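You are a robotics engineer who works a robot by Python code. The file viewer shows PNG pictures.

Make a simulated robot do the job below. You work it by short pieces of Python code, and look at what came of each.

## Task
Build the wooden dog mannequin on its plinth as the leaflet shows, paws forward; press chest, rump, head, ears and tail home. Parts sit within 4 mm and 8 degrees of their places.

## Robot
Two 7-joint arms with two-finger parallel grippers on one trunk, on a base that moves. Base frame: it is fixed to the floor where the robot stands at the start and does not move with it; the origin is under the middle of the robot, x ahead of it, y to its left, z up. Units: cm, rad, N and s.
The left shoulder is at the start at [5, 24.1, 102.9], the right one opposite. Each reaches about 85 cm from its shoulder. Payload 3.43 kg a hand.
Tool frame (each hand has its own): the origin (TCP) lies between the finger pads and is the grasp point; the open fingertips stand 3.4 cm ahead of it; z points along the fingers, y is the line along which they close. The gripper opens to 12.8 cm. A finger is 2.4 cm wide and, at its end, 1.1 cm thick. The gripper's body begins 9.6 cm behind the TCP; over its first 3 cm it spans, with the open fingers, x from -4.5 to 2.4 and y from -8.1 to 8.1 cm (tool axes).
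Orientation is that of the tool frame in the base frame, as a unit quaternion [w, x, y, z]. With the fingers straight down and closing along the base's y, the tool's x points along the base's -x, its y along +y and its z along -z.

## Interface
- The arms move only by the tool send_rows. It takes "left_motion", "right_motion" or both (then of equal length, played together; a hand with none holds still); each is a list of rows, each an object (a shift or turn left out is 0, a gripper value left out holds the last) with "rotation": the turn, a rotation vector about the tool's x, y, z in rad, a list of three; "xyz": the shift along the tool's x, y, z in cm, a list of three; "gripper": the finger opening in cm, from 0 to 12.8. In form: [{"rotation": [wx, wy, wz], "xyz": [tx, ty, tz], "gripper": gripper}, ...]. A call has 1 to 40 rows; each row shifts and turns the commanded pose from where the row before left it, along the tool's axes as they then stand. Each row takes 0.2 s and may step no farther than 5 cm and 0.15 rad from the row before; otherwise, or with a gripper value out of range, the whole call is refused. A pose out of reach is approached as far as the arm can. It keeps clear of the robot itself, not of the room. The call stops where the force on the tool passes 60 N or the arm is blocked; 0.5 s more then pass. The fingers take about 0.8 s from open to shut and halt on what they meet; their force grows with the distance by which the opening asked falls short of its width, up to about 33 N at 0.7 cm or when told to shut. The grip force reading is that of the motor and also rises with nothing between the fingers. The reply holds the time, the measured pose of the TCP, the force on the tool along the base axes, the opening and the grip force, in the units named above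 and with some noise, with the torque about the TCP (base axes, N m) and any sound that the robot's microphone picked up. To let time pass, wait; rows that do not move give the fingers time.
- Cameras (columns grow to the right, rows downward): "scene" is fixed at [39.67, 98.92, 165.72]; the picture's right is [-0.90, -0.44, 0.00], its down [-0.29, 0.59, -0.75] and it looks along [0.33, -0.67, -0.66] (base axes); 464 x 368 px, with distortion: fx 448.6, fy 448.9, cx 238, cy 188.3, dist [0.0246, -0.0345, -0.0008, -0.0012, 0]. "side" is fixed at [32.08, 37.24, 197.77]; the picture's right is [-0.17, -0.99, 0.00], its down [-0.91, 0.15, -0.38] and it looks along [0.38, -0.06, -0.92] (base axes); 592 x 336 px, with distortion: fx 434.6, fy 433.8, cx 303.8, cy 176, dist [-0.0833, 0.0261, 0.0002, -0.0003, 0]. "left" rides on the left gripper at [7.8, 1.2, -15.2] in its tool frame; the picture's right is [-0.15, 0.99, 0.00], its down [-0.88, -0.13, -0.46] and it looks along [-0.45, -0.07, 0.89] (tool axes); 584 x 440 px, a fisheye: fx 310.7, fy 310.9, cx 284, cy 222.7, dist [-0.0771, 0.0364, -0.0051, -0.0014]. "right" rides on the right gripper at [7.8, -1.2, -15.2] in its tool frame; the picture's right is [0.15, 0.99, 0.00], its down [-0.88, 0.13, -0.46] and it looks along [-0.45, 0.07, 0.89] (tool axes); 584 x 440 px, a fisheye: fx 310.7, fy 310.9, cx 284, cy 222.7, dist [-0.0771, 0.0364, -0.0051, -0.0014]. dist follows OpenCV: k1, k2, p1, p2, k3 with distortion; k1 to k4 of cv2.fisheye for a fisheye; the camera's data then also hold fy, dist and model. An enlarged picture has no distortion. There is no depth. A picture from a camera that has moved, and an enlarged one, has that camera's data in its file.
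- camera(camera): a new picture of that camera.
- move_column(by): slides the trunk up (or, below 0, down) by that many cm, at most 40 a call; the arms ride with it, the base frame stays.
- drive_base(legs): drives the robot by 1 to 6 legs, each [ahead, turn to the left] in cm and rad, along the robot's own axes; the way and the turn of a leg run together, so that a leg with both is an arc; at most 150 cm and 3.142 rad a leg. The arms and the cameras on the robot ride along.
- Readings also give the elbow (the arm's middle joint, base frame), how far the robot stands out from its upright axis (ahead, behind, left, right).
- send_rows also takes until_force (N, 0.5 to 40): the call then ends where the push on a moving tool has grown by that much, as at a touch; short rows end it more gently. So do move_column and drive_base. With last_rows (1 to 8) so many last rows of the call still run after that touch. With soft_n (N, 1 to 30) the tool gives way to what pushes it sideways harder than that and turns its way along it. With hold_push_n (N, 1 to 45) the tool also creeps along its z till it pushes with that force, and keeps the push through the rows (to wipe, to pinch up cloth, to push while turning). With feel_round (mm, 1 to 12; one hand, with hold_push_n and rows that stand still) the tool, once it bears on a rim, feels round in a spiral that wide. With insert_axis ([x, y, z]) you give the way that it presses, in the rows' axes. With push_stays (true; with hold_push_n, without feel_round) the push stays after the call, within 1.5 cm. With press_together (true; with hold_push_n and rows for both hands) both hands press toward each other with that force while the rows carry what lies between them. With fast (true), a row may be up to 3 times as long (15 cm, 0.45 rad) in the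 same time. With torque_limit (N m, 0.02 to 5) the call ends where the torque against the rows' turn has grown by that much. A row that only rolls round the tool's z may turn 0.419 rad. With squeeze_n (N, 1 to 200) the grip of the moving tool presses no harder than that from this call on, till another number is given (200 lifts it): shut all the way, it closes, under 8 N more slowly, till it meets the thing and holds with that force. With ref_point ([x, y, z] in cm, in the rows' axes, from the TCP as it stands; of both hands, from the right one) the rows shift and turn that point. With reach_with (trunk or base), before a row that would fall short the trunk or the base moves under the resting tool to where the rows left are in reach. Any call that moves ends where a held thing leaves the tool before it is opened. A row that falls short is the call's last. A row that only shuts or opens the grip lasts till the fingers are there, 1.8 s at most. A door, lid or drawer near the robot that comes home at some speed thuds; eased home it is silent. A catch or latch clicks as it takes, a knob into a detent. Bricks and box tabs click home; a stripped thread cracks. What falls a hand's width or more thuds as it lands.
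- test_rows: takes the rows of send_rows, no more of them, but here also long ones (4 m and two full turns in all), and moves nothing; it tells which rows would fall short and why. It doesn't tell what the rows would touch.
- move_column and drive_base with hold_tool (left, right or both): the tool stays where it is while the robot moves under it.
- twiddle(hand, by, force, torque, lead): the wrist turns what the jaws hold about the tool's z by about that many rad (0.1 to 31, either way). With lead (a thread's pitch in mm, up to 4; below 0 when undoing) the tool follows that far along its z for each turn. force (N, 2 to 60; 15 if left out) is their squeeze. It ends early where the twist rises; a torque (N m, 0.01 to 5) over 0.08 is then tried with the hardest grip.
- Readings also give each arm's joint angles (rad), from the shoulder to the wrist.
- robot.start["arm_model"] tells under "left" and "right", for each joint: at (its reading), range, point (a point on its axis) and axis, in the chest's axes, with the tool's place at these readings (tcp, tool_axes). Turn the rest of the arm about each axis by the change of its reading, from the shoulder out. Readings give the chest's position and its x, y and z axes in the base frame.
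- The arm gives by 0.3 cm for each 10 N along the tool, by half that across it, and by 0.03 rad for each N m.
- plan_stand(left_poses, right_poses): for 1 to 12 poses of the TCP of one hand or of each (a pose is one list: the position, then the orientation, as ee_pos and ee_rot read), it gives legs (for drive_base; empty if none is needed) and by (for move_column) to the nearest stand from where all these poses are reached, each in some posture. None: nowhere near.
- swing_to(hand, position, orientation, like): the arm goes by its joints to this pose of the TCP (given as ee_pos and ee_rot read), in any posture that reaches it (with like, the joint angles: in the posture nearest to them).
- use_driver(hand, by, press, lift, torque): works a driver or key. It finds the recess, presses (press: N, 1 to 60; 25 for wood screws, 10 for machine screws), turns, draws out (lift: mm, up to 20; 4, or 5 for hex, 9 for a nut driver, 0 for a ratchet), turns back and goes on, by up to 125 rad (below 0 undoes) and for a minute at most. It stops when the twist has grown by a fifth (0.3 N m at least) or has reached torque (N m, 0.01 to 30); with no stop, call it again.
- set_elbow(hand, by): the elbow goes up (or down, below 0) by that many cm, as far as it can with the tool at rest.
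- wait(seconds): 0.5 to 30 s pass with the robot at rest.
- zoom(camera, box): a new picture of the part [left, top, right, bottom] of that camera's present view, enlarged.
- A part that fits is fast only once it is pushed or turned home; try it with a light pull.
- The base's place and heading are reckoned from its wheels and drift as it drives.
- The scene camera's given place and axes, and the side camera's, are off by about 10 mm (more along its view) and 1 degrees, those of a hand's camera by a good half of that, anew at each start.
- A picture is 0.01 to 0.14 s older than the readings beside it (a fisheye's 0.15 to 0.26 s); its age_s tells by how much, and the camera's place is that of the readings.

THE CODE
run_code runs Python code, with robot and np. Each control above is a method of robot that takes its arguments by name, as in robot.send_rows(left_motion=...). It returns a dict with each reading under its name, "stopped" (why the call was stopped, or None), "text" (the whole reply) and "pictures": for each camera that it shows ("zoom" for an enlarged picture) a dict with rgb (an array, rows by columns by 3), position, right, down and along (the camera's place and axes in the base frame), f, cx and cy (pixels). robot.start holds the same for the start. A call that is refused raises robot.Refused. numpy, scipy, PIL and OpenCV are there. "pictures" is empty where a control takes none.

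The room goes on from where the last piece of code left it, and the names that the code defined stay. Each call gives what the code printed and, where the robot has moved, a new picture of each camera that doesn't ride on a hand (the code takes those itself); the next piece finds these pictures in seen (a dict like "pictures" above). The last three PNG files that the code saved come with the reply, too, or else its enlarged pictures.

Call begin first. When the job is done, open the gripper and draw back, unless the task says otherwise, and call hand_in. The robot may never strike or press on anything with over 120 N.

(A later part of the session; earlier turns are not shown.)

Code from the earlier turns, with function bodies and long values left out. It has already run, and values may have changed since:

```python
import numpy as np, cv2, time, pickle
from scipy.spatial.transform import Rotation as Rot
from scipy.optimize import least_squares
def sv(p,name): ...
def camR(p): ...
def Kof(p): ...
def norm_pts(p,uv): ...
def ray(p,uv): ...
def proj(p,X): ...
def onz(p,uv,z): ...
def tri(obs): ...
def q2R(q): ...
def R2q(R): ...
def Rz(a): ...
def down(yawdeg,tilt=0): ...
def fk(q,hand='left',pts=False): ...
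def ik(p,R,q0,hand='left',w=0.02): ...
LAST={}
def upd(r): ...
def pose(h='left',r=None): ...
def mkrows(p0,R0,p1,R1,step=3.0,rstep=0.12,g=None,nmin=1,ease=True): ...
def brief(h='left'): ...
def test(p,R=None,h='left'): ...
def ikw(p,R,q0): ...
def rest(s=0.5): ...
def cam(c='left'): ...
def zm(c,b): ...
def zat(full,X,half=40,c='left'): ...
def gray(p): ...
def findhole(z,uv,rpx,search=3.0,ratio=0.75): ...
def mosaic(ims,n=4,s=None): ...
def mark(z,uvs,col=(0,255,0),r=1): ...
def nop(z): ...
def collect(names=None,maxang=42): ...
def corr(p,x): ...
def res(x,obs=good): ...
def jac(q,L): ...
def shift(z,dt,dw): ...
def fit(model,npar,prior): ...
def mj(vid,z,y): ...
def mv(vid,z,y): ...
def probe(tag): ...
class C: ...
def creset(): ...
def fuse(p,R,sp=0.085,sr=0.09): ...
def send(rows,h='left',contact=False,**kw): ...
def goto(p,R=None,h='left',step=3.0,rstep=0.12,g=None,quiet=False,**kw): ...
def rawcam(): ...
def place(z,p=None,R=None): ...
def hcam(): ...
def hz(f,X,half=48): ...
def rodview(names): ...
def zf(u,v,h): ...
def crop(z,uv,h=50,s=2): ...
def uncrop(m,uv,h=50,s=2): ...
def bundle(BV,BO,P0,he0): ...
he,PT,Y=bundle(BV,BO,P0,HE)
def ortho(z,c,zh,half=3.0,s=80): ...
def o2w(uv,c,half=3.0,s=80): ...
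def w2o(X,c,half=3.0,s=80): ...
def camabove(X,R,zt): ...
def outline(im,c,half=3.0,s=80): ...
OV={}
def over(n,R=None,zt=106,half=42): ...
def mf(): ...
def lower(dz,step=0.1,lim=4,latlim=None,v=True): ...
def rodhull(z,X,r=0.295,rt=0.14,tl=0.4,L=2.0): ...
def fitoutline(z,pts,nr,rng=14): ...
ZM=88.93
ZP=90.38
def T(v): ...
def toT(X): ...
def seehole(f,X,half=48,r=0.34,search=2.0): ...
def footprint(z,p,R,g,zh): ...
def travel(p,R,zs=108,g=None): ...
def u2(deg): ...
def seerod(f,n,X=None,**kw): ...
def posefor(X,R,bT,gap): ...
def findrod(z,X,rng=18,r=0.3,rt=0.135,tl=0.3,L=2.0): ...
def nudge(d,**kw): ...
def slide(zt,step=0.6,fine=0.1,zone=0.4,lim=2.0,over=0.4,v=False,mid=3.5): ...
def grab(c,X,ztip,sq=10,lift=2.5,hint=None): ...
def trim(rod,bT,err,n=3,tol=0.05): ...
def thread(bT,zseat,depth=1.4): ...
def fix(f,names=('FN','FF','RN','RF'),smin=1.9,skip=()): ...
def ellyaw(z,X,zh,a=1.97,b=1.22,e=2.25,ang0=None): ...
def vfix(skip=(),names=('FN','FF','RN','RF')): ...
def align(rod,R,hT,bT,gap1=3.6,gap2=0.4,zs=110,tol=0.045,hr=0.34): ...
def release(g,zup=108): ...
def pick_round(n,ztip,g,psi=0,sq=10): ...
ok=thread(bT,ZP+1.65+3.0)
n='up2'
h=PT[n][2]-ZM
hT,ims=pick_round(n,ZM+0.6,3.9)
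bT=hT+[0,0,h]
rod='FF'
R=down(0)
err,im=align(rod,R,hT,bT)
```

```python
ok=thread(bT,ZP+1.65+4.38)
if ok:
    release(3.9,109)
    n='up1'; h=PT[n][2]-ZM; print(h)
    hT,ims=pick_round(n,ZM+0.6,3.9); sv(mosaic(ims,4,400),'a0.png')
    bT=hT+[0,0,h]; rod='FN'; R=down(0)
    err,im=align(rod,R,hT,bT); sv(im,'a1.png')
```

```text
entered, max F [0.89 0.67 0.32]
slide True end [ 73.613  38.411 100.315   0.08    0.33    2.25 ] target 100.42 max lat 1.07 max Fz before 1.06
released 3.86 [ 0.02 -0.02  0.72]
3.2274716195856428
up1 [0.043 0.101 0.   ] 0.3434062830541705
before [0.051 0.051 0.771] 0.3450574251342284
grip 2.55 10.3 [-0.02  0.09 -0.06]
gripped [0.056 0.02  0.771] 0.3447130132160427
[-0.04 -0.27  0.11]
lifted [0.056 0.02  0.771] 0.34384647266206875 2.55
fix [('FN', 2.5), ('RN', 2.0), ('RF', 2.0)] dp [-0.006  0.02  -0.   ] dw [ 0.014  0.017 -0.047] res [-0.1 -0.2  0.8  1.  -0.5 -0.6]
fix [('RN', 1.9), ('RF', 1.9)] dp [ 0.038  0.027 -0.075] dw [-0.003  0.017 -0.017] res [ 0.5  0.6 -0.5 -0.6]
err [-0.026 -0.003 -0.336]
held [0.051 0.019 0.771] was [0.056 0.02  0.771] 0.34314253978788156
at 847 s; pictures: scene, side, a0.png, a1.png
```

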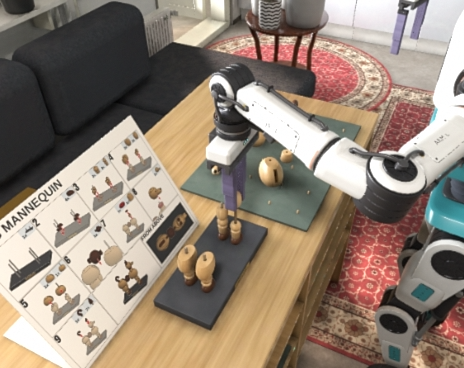

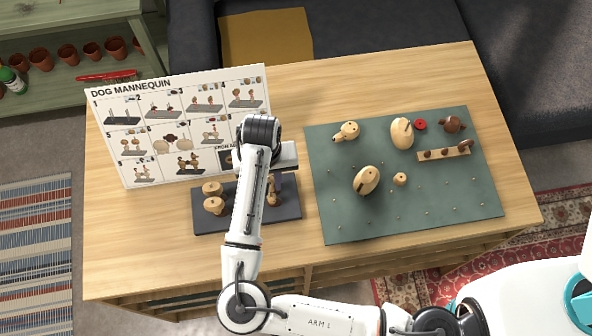

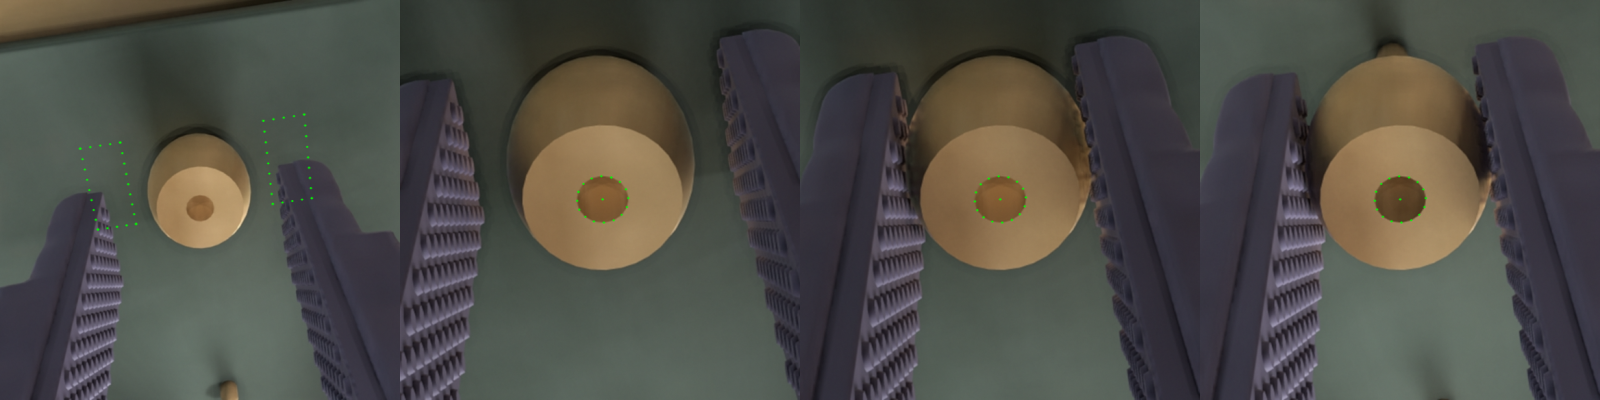

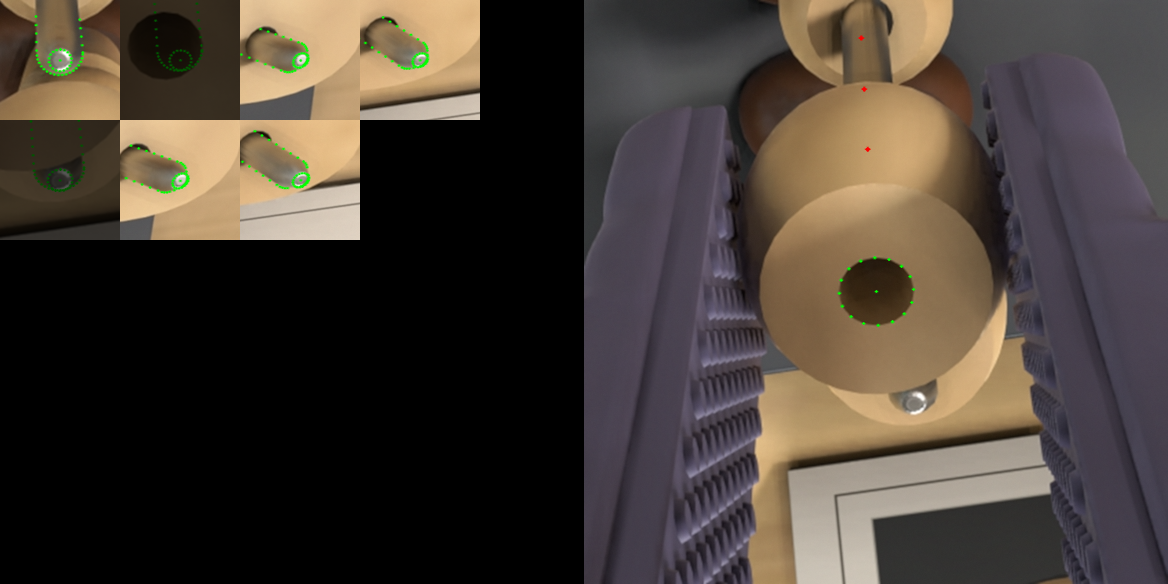

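```python
ok=thread(bT,ZP+1.65+4.38)
if ok:
    release(3.9,109)
    goto([77,51,110],down(0),g=9,quiet=True); p,Rr,im,f=vfix(); ims=[]
    X=np.r_[(PT['RN']+PT['RF'])[:2]/2,99.65]; z=hz(f,X,70); ims.append(ortho(z,X,99.65,half=4.5,s=64))
    goto([77,38,110],down(0),quiet=True); p,Rr,im,f=vfix()
    X=np.r_[(PT['FN']+PT['FF'])[:2]/2,91]; z=hz(f,X,70); ims.append(ortho(z,X,91,half=4.5,s=64))
    sv(mosaic(ims),'a0.png')
    sc=cam('scene'); sv(zat(sc,[71.5,45,96],48,'scene'),'a1.png')
```

```text
entered, max F [0.6  0.3  0.27]
slide True end [ 70.348  38.297 100.308  -0.02    0.44    2.28 ] target 100.41 max lat 1.17 max Fz before 0.85
released 3.91 [-0.06 -0.09  0.66]
fix [('FN', 2.2), ('FF', 2.2), ('RN', 2.1), ('RF', 2.0)] dp [-0.001  0.007 -0.093] dw [-0.009  0.     0.321] res [ 0.2  0.2  0.   0.5  0.  -0.2 -0.2 -0.3]
fix [('FN', 2.2), ('FF', 2.1), ('RN', 2.2), ('RF', 2.1)] dp [ 0.03  -0.034 -0.004] dw [-0.014 -0.001  0.291] res [-0.2  0.7  0.  -0.1  0.2  0.1 -0.1 -1.2]
at 876 s; pictures: scene, side, a0.png, a1.png
```

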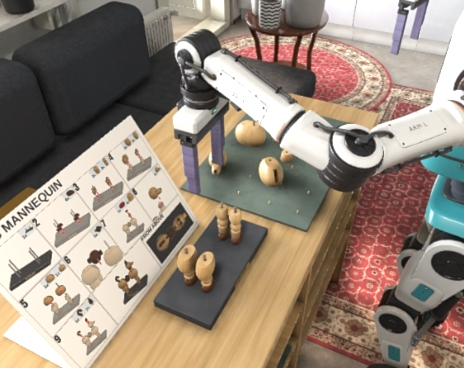

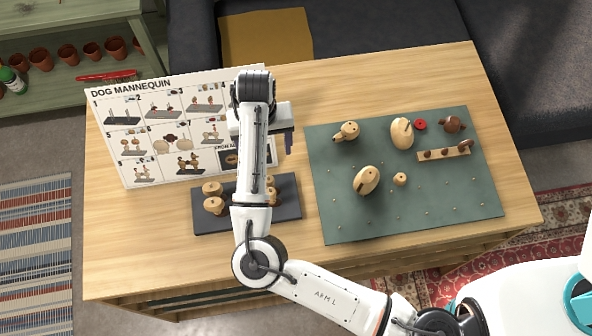

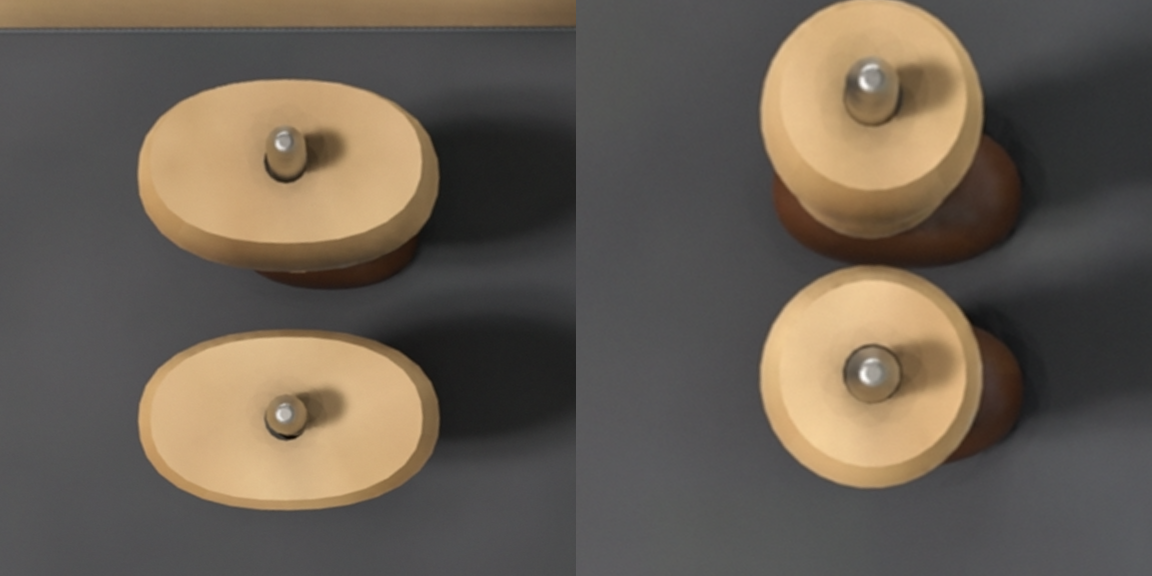

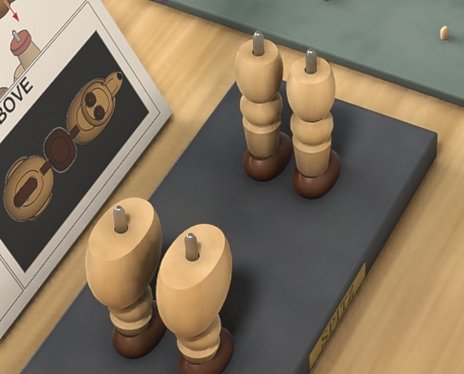

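```python
PT['chest']=np.array([83.2,0.1,95.0]); PT['waist']=np.array([84.7,-15,93.2]); PT['head']=np.array([87.2,15,93.4]); PT['rumpc']=np.array([71.9,13.2,94.17]); PT['collar']=np.array([85.3,-5.6,90])
goto([76,20,110],quiet=True,g=12.8)
ims=[]
for n,R in [('rumpc',down(0)),('head',down(-120)),('chest',down(-130)),('waist',down(-170))]:
    z=over(n,R,110,half=78)
    if z is not None: ims.append(ortho(z,PT[n],PT[n][2],half=5.5,s=56))
sv(mosaic(ims,2),'a0.png')
```

```text
at 889 s; pictures: scene, side, a0.png
```

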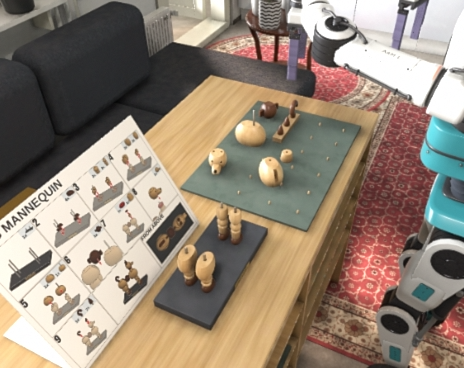

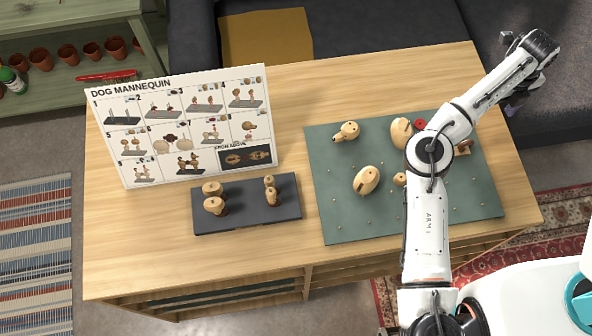

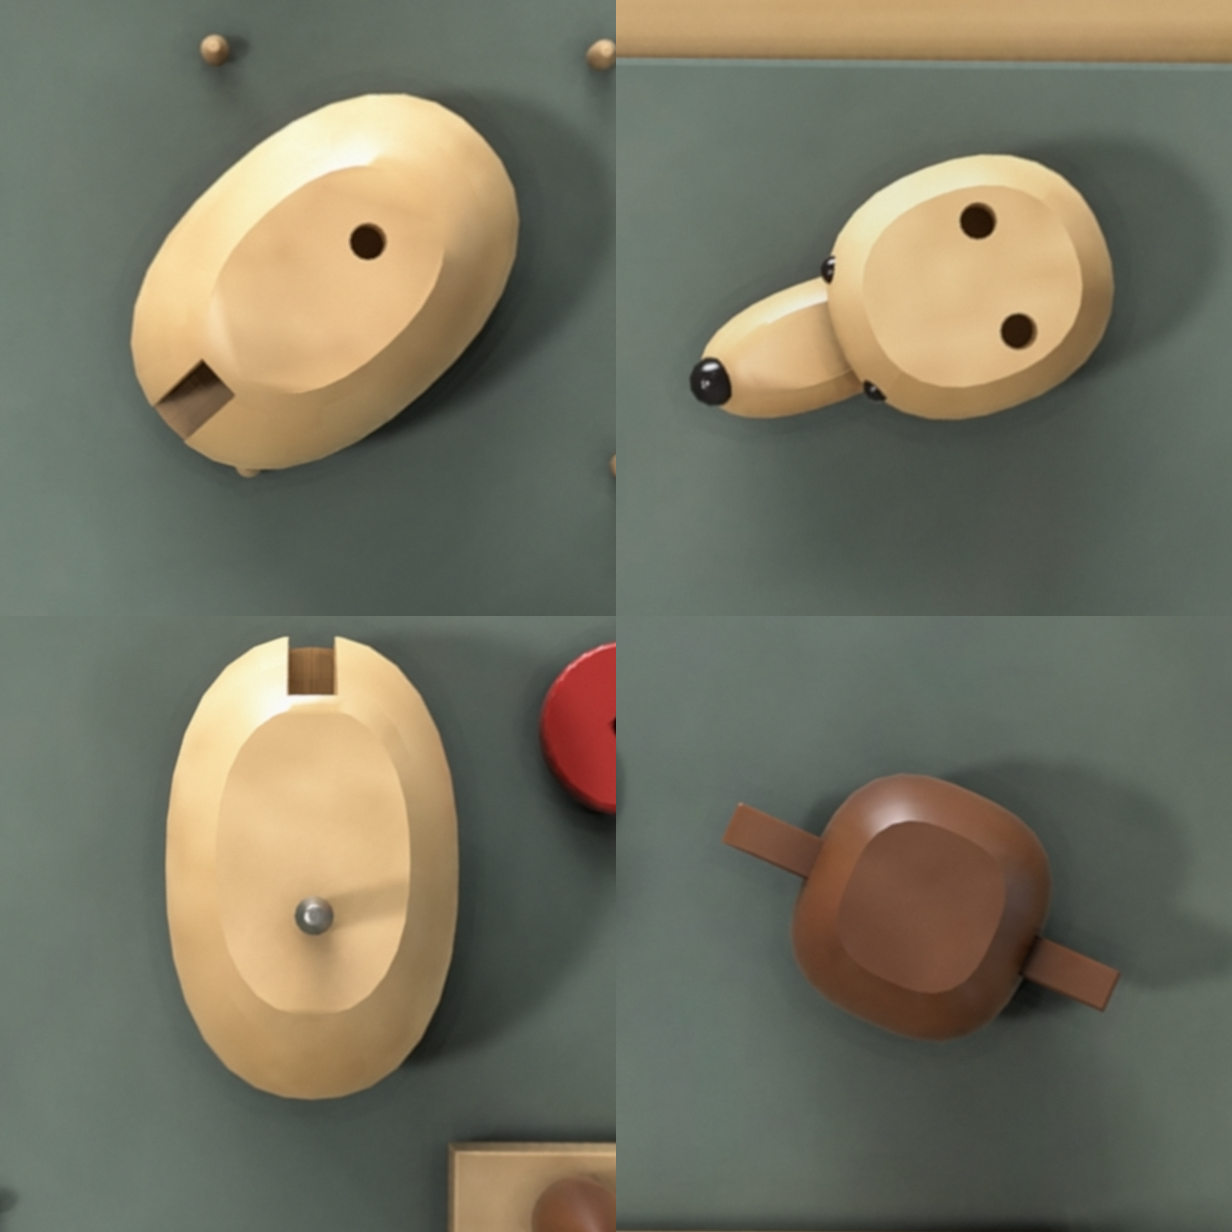

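```python
def superfit(z,X,zh,half=5.5,s=56,init=None):
    im=ortho(z,X,zh,half,s); o,cs=outline(im,X,half,s); W=o2w(cs,X,half,s)
    def r(x):
        u=u2(x[2])[:2]; l=(W-x[:2])@u; t=(W-x[:2])@[-u[1],u[0]]
        return ((np.abs(l/x[3])**x[5]+np.abs(t/x[4])**x[5])**(1/x[5])-1)*3
    x0=np.r_[o['ctr'],init]
    sol=least_squares(r,x0,loss='cauchy',f_scale=0.04,bounds=(x0-[.6,.6,10,1,1,.5],x0+[.6,.6,10,1,1,1.5]))
    return sol.x,mark(im,cs[np.abs(sol.fun)<0.06][::8])
xr,i1=superfit(OV['rumpc'][1],PT['rumpc'],91.1,init=[132.7,4.2,2.9,2.1]); print('rump',xr)
xc,i2=superfit(OV['chest'][1],PT['chest'],91.6,init=[180,4.6,2.9,2.1]); print('chest',xc)
z=OV['rumpc'][1]; h_=findhole(z,proj(z,PT['rump']),0.32*z['f']/27); print('tail hole',onz(z,h_[0],94.17))
sv(mosaic([i1,i2]),'a0.png')
# side views with the tilted hand
print(test([70,5,108],down(-90)))
goto([70,5,108],down(-90),quiet=True,rstep=0.14)
R=down(-90,-45); p=[80,22,101]; print(test([80,22,108],R))
goto([80,22,108],R,quiet=True); goto(p,R); rest(); f=hcam(); SV1=[f,hz(f,[84,0,94],50),hz(f,[72,13,92],60)]
sv(mosaic([a['rgb'][::-1,::-1] for a in SV1[1:]]),'a1.png')
```

```text
rump [ 72.419  12.859 131.941   4.227   2.929   2.268]
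chest [ 84.311   0.011 180.082   4.601   2.938   2.336]
tail hole [73.08  12.133 94.17 ]
every row is in reach
every row is in reach
t=895.7 left p=[ 80.05  21.85 101.12] w=[-35.22 -35.22 -84.74] F=[-0.1, -0.9, 0.1] M=[0.01, 0.01, -0.02] op=12.79 gf=0.1 stop=None
at 896 s; pictures: scene, side, a0.png, a1.png
```

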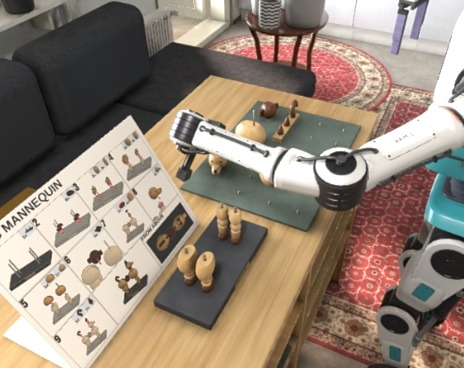

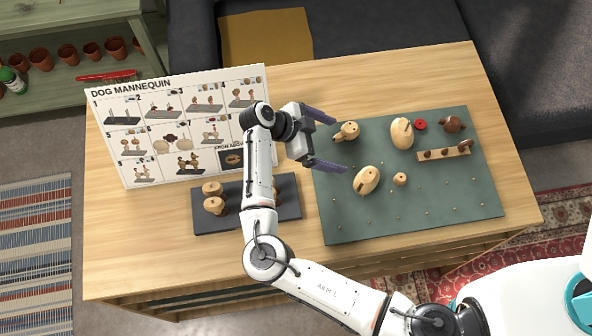

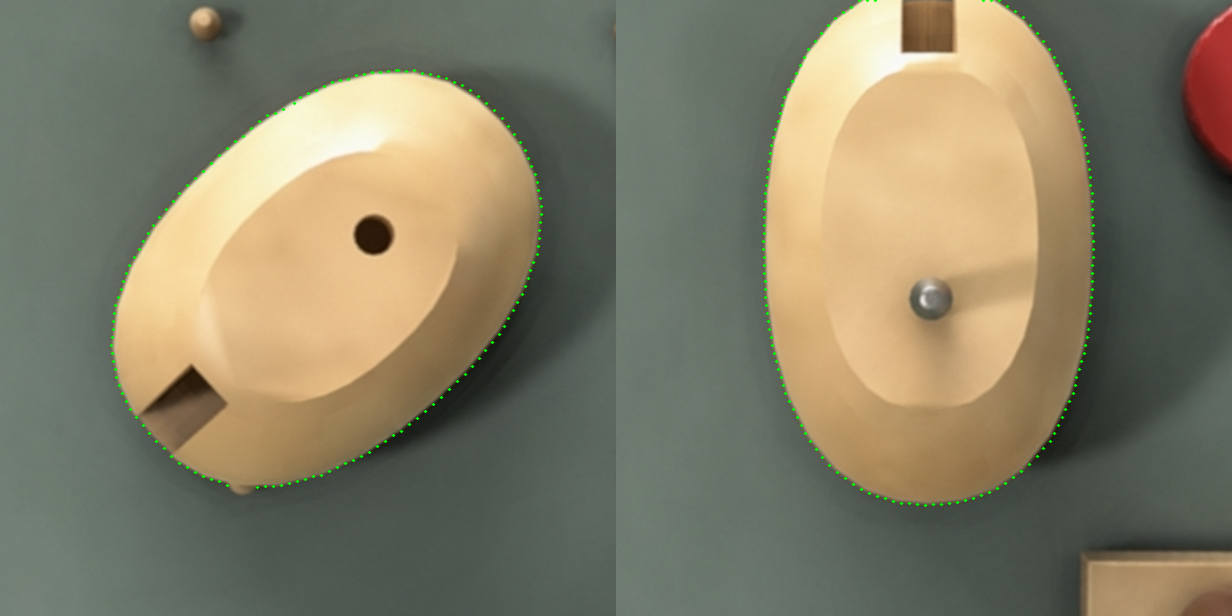

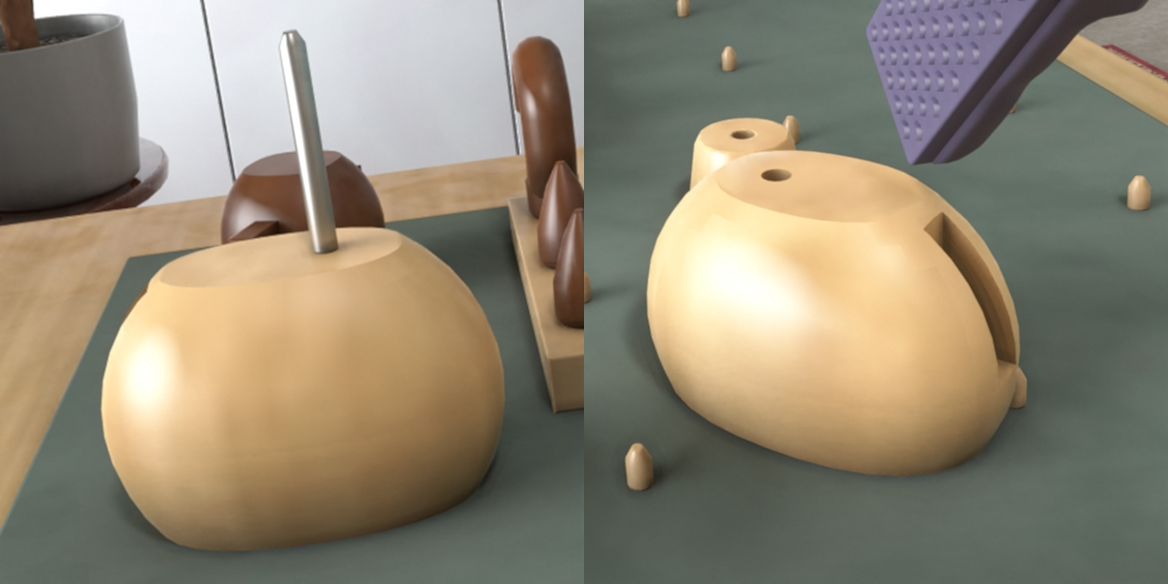

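```python
goto([80,22,110],quiet=True); goto([74,14,110],down(-137),quiet=True)
def fl(uv): return (583-uv[0],583-uv[1])
zc=OV['chest'][1]
def ovuv(n,px,zh,half=5.5,s=56): return proj(OV[n][1],np.r_[o2w(px,PT[n],half,s),zh])
pin_top=tri([(SV1[1],fl((290,32))),(zc,ovuv('chest',(930-616,298),91.6))]); print('pin top',pin_top)
pin_top=pin_top[0]
o,d=ray(SV1[1],fl((326,249))); print('pin base',o+d*(pin_top[1]-o[1])/d[1])
print('slot corners rump',tri([(SV1[2],fl((943-584,212))),(OV['rumpc'][1],ovuv('rumpc',(227,404),91.1))]),tri([(SV1[2],fl((924-584,231))),(OV['rumpc'][1],ovuv('rumpc',(191,366),91.1))]))
print('slot bottom',tri([(SV1[2],fl((999-584,371))),(OV['rumpc'][1],ovuv('rumpc',(140,417),91.1))]))
def rect(z,O,e1,e2,w,h,s=50):
    a=np.arange(-w,w,1/s); b=np.arange(h,-1,-1/s); A,B=np.meshgrid(a,b)
    X=np.array(O)+A[...,None]*np.array(e1)+B[...,None]*np.array(e2)
    uv=proj(z,X.reshape(-1,3)).reshape(*A.shape,2).astype(np.float32); im=cv2.remap(z['rgb'],uv[...,0],uv[...,1],cv2.INTER_CUBIC)
    for k in range(-int(w),int(w)+1): cv2.line(im,(int((k+w)*s),0),(int((k+w)*s),im.shape[0]),(255,0,0) if k==0 else (0,200,255),1)
    for k in range(0,int(h)+1): cv2.line(im,(0,int((h-k)*s)),(im.shape[1],int((h-k)*s)),(255,0,0) if k==0 else (0,200,255),1)
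    return im
sv(mosaic([rect(SV1[1],[84.31,0.01,ZM],[-1,0,0],[0,0,1],6,11),rect(SV1[2],[72.42,12.86,ZM],u2(132),[0,0,1],6,11)]),'a0.png')
```

```text
pin top (array([83.302,  0.017, 99.855]), array([0.023, 0.023]))
pin base [83.272  0.017 94.893]
slot corners rump (array([70.327, 14.517, 93.801]), array([0.011, 0.011])) (array([70.968, 15.104, 93.75 ]), array([0.032, 0.032]))
slot bottom (array([69.937, 16.203, 90.957]), array([0.001, 0.001]))
at 900 s; pictures: scene, side, a0.png
```

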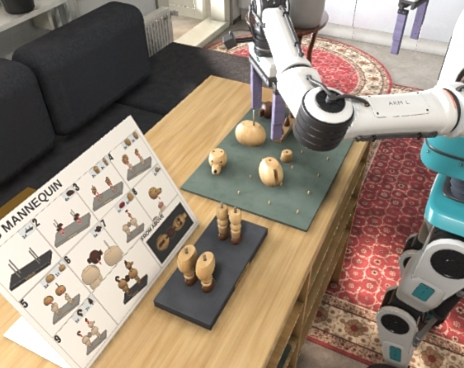

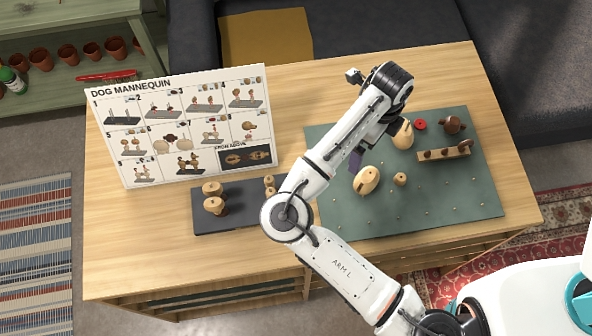

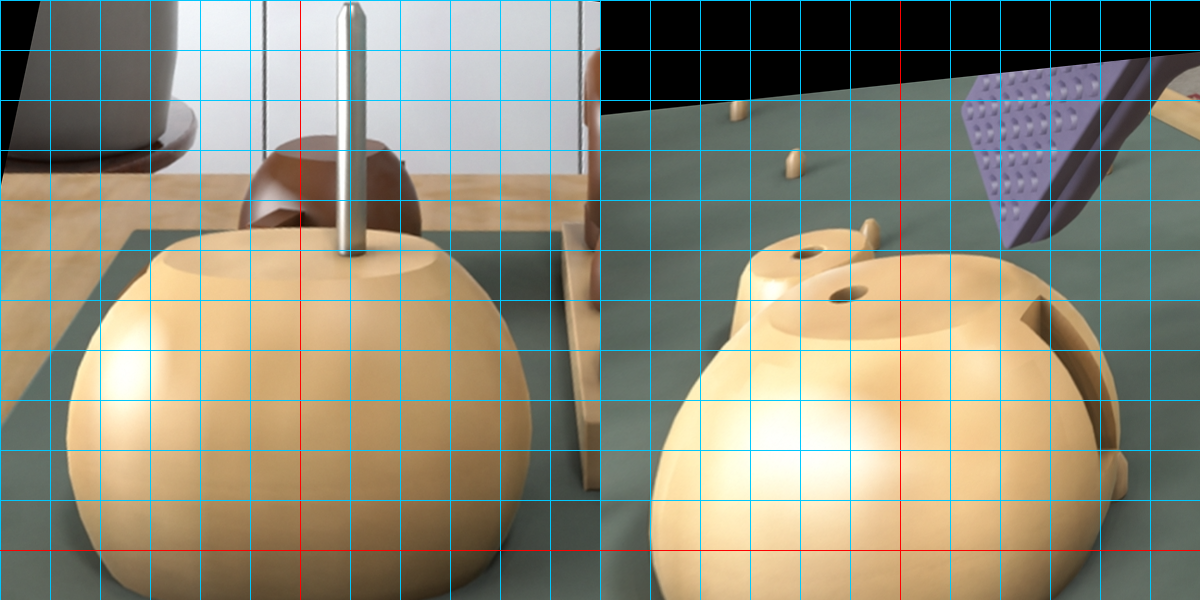

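```python
ang=132.1; R=down(ang-270); g=9.7
c=PT['rump']+0.99*u2(ang)
travel([c[0],c[1],100.5],R,g=g,zs=109)
f=hcam(); X,rr,z,im=seehole(f,PT['rump'],r=0.32); print(X-PT['rump'],rr)
c=X+0.99*u2(ang)
z2=hz(f,c-[0,0,3],110); sv(mosaic([im,mark(z2,footprint(z2,c,R,g,ZM+0.8))]),'a1.png')
```

```text
[-0.027  0.012  0.   ] 0.3278320257319383
at 904 s; pictures: scene, side, a1.png
```

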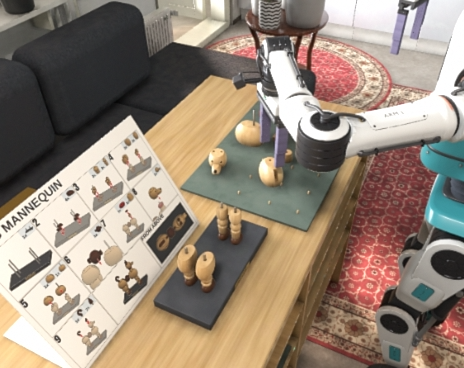

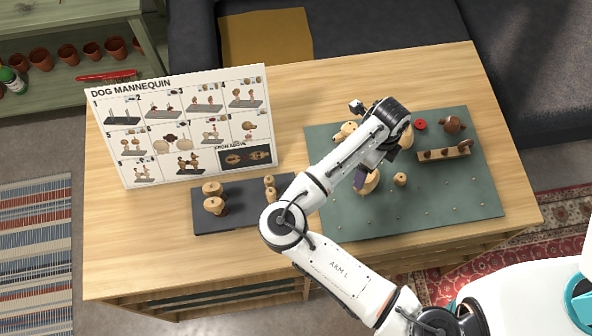

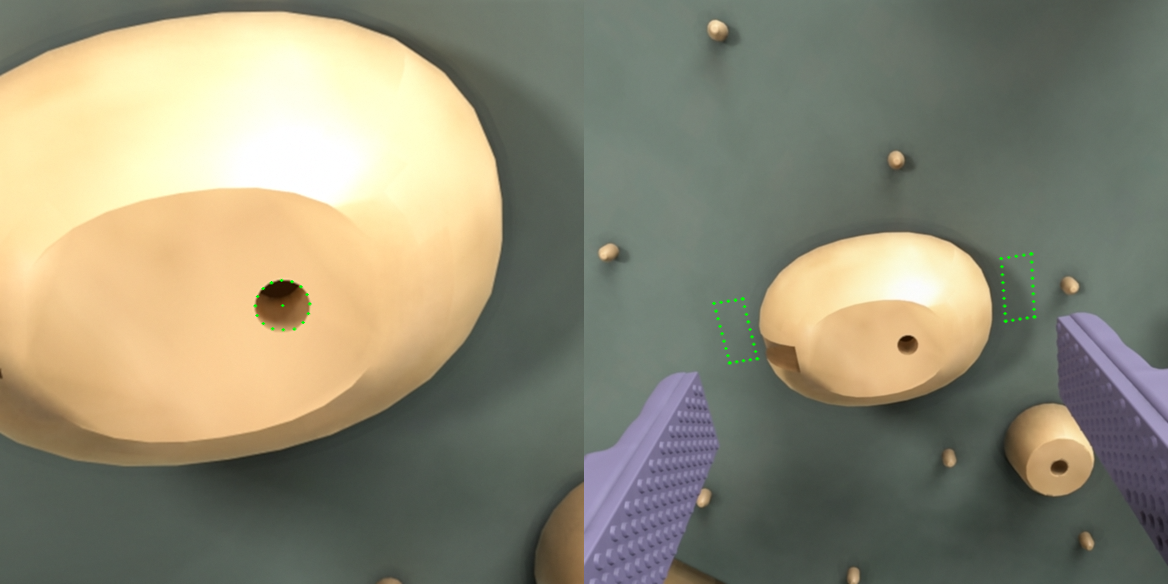

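```python
seehole.__defaults__=(48,0.33,2.0)
hT,ims=grab(c,X,ZM+0.8,sq=20); sv(mosaic(ims,3,400),'a0.png')
f=hcam(); ZH=hz(f,T([0,0,1]),100)
goto(C.p+[0,0,14],quiet=True); rest(); f=hcam(); z=hz(f,[72.4,12.9,ZM],60); sv(mosaic([ZH,z]),'a1.png'); ZPEG=z
```

```text
before [ 0.074  0.889 -1.048] 0.33083290298793333
grip 8.27 19.4 [ 0.4  -0.18  0.29]
gripped [ 0.065  1.008 -1.048] 0.33188236081243266
[ 0.07  0.06 -0.97]
lifted [ 0.068  1.009 -1.048] 0.32998070167563215 8.27
at 913 s; pictures: scene, side, a0.png, a1.png
```

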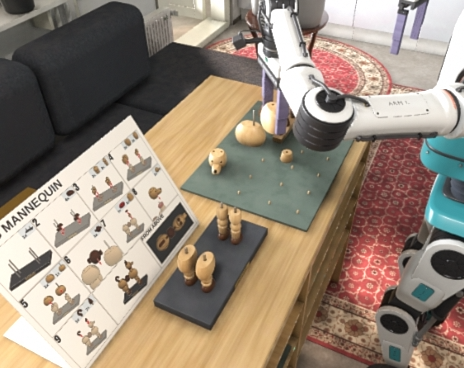

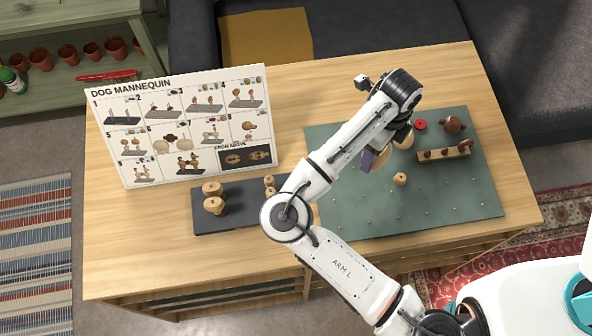

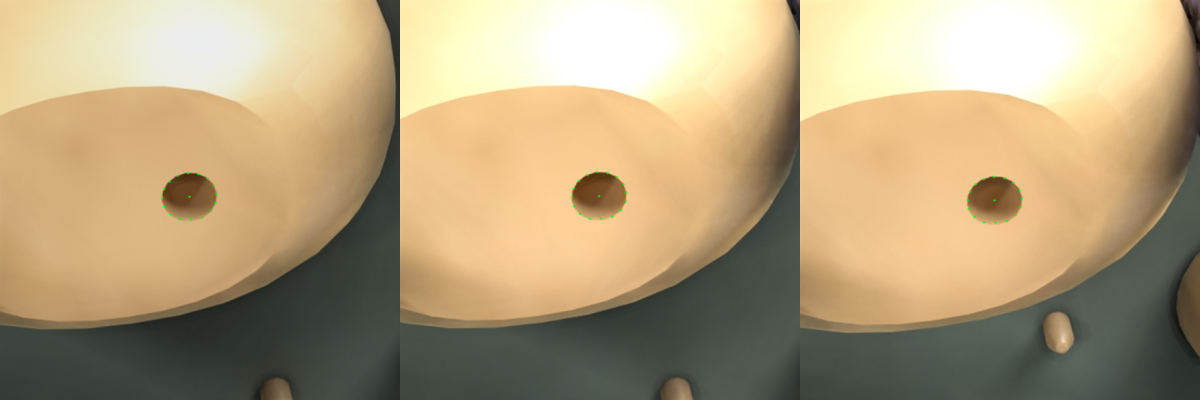

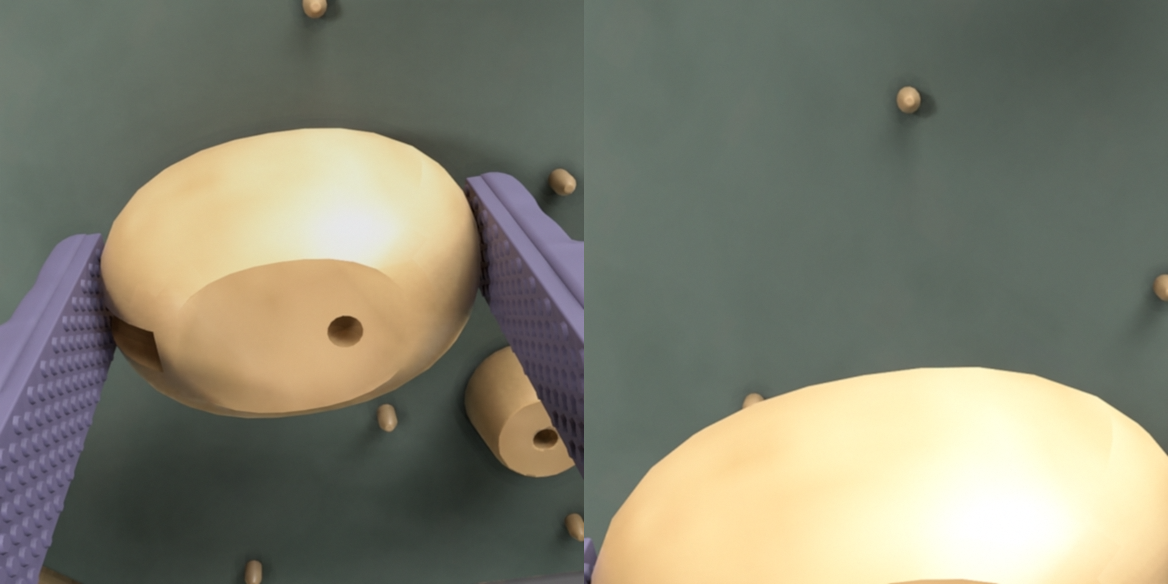

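```python
def Rx(d): return Rot.from_rotvec([np.radians(d),0,0]).as_matrix()
goto([66,10,113],down(-20),quiet=True,rstep=0.12)
RL=Rx(-40)@down(0); PL=np.array([58,6,117.])
print(test(PL,RL))
RRt=np.array([[0,0,-1],[-1,0,0],[0,1,0.]]).T
for yaw in (0,-20,-35):
    Rr_=Rz(np.radians(yaw))@RRt; pb=PL+RL@[0,0,4.2]
    Pr=pb-Rr_@(np.array([7.8,-1.2,-15.2])+30*np.array([-0.45,0.07,0.89]))
    print(yaw,Pr,test(Pr+Rr_@[0,0,-8],Rr_,'right'))
```

```text
every row is in reach
0 [ 58.9    -8.2   108.083] right hand would fall short: row 8, 11, 12, 13, 14, 15, 16, 17, 18, 19 (row 8: joint 4 at its end (1 is at the shoulder); short by 0.8 cm and 0.07 rad; another posture of the arm reaches the last pose; with reach_with the robot looks for a place from which the rows are in reach)
-20 [ 54.912  -7.814 108.083] right hand would fall short: row 4, 5, 6, 7, 8, 9, 10, 11, 12, 13, 14, 15, 16, 17 (row 4: joint 4 at its end (1 is at the shoulder); short by 0.8 cm and 0.052 rad; another posture of the arm reaches the last pose; with reach_with the robot looks for a place from which the rows are in reach)
-35 [ 52.141  -6.636 108.083] right hand would fall short: row 3, 4, 5, 6, 7, 8, 9, 10, 11, 12, 13, 14, 15, 16 (row 3: joint 4 at its end (1 is at the shoulder); short by 0.4 cm and 0.017 rad; no clear posture reaches the last pose from here; it does with the base -20.0 cm ahead and 0.0 to the left; it does with the tool turned by [0.0, 0.0, 0.524] rad about the base axes; with reach_with the robot looks for a place from which the rows are in reach)
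at 917 s; pictures: scene, side
```

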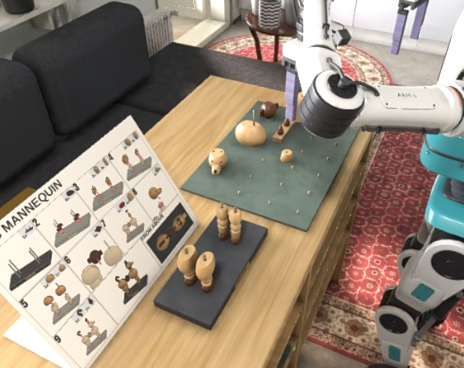

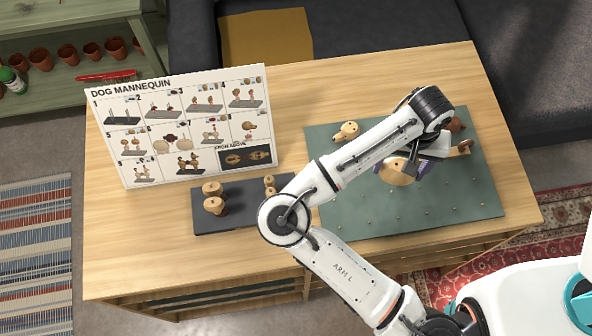

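```python
RL=Rx(-75)@down(0); PL=np.array([68,4,116.])
print(test(PL,RL))
for yaw,tilt in ((0,85),(15,85),(25,90)):
    Rr_=Rz(np.radians(yaw))@Rx(tilt)@down(0); pb=PL+RL@[0,0,4.2]
    Pr=pb-Rr_@(np.array([7.8,-1.2,-15.2])+32*np.array([-0.36,0.05,0.93]))
    print(yaw,Pr,test(Pr,Rr_,'right'))
```

```text
every row is in reach
0 [ 64.28  -14.596 115.783] every row is in reach
15 [ 68.17  -15.064 115.783] every row is in reach
25 [ 70.782 -14.825 114.513] every row is in reach
at 917 s; pictures: scene, side
```

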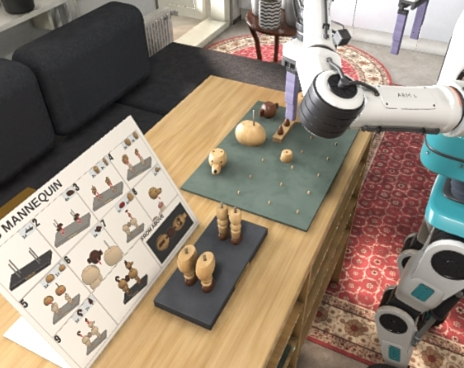

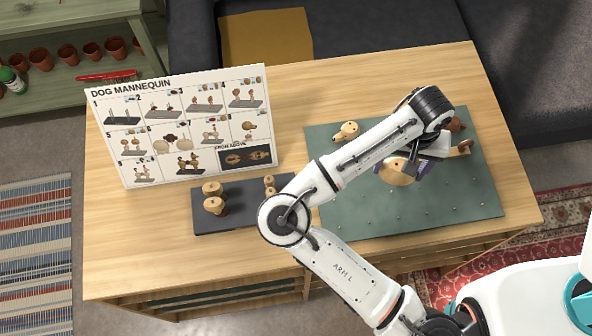

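```python
RHOME=pose('right')
goto(PL,RL,rstep=0.1)
RR=Rz(np.radians(15))@Rx(85)@down(0); PR=np.array([68.2,-16,116.])
goto(PR,RR,'right'); rest(0.8); print(LAST['left_elbow'],LAST['right_elbow'])
fr=cam('right'); zr=zat(fr,T([0,0,4.2]),62,'right'); sv(mosaic([fr,zr]),'a0.png')
f=hcam(); z=hz(f,T(hT),48); hh=findhole(z,proj(z,T(hT)),0.33*z['f']/15.5,ratio=0.85); print(None if hh is None else hh[0]-proj(z,T(hT)))
```

```text
t=920.6 left p=[ 68.21   4.05 115.98] w=[-74.89  -0.37   0.12] F=[0.1, 0.2, -2.1] M=[0.03, 0.01, -0.01] op=8.27 gf=19.6 stop=None
t=924.0 right p=[ 68.15 -16.07 115.9 ] w=[84.48 11.35 12.1 ] F=[-0.2, -0.6, 0.0] M=[-0.01, -0.01, 0.02] op=12.78 gf=0.1 stop=None
[43.87, 44.38, 120.21] [48.55, -53.9, 115.71]
[0.042 0.408]
at 925 s; pictures: scene, side, a0.png
```

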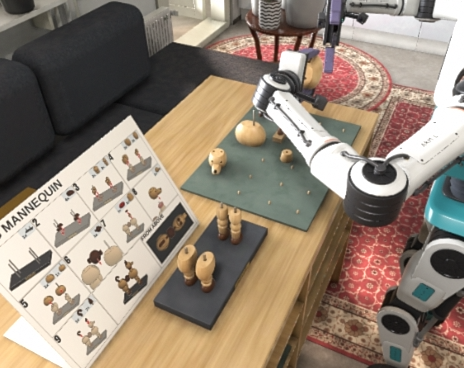

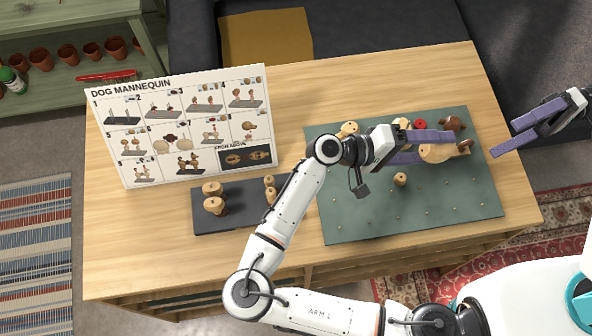

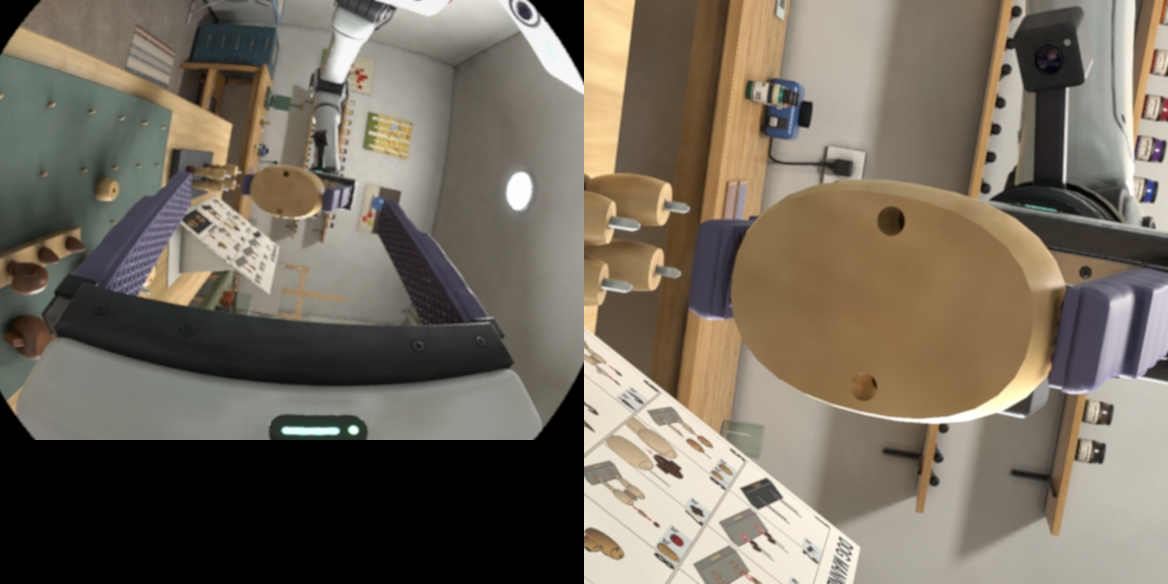

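```python
def trect(z,zt,half=5.5,s=70):
    n=int(2*half*s); a=(np.arange(n)+0.5)/s-half; Yt,Xt=np.meshgrid(a,a)
    X=np.stack([Xt,Yt,np.full_like(Xt,zt)],-1).reshape(-1,3)@C.R.T+C.p
    uv=proj(z,X).reshape(n,n,2).astype(np.float32)
    return cv2.remap(z['rgb'],uv[...,0],uv[...,1],cv2.INTER_CUBIC)
zr=zat(fr,T([0,0,4.2]),50,'right')
im=trect(zr,4.19); sv(im,'a0.png')
t2=lambda uv,half=5.5,s=70: (np.array(uv)[...,::-1]+0.5)/s-half
g_=cv2.GaussianBlur(im.astype(np.float32),(0,0),1.2)
gr=np.hypot(cv2.Sobel(g_[...,0],cv2.CV_32F,1,0),cv2.Sobel(g_[...,0],cv2.CV_32F,0,1))
sv(np.clip(gr*8,0,255).astype(np.uint8),'a1.png')
```

```text
at 925 s; pictures: a0.png, a1.png
```

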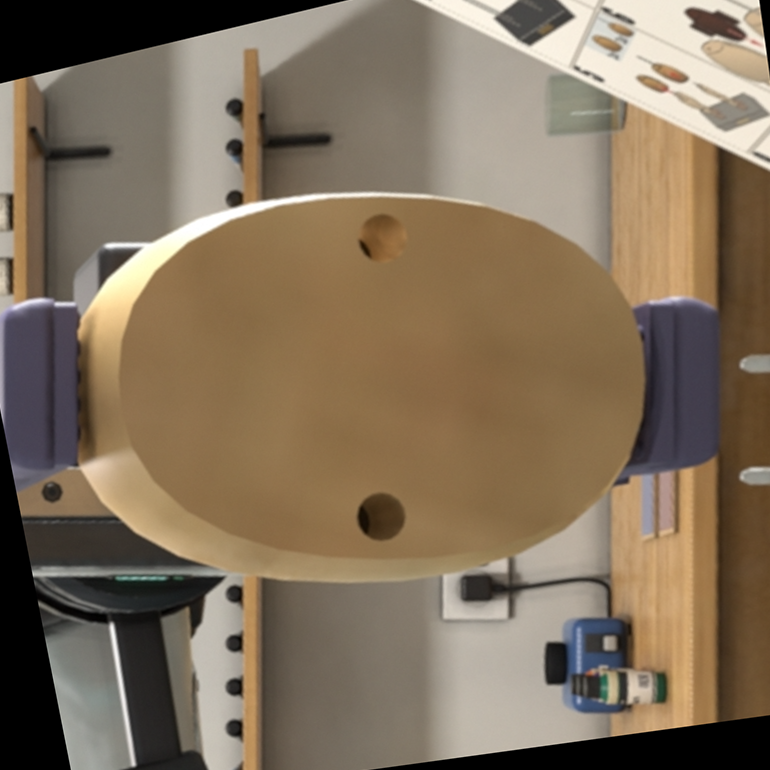

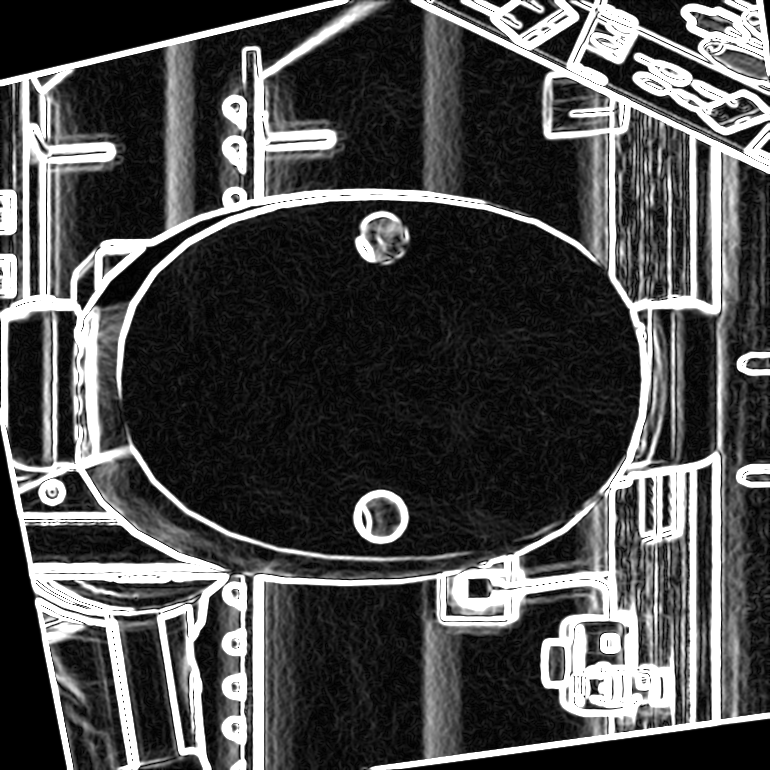

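```python
p_,R_=ZH['tool']; sl=[R_.T@(onz(ZH,uv,p_[2]+1.048-0.39)-p_) for uv in [(153.5,333),(162,371)]]; print(sl)
m=(sl[0]+sl[1])/2; dpsi=np.degrees(np.arctan2(m[0]-hT[0],hT[1]-m[1])); print('yaw in grip',dpsi)
goto(PR+[-6,-16,0],RR,'right',quiet=True)
goto([68,14,115],down(0),rstep=0.1,quiet=True)
bT=hT+[0,-0.995,5.24]
def mid(a): return (PT[a+'N']+PT[a+'F'])/2
def align2(pair,R,bT,gap,skip=(),n=3,tol=0.06,first=True):
    if first: travel(posefor(mid(pair),R,bT,gap),R,zs=112)
    for i in range(n):
        p,Rr,im,f=vfix(skip=skip); err=mid(pair)-(p+Rr@bT); yaw=np.degrees(np.arctan2(-Rr[1,0],-Rr[0,0])); print('err',err,'tool yaw',round(yaw,2))
        if np.abs(err[:2]).max()<tol or np.abs(err[:2]).max()>0.35 or i==n-1: break
        nudge(np.r_[err[:2]*0.7,0])
    return err,im,f
R=down(0)
err,im,f=align2('R',R,bT,2.0,skip=('RF',),n=1)
z=hz(f,T([1.5,0,3]),100); sv(mosaic([im,z]),'a0.png')
X3,rr,z,im=seehole(f,f['tool'][0]+f['tool'][1]@hT); print(f['tool'][1].T@(X3-f['tool'][0]),hT)
```

```text
[array([ 0.399, -2.626, -0.656]), array([-0.453, -2.647, -0.657])]
yaw in grip -1.4934074497852472
fix [('FN', 2.2), ('FF', 2.3)] dp [ 0.03   0.128 -0.054] dw [0.023 0.001 0.015] res [-0.1  0.   0.2 -0. ]
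err [-0.031 -0.142 -1.949] tool yaw 0.04
[ 0.065  1.009 -1.048] [ 0.068  1.009 -1.048]
at 935 s; pictures: scene, side, a0.png
```

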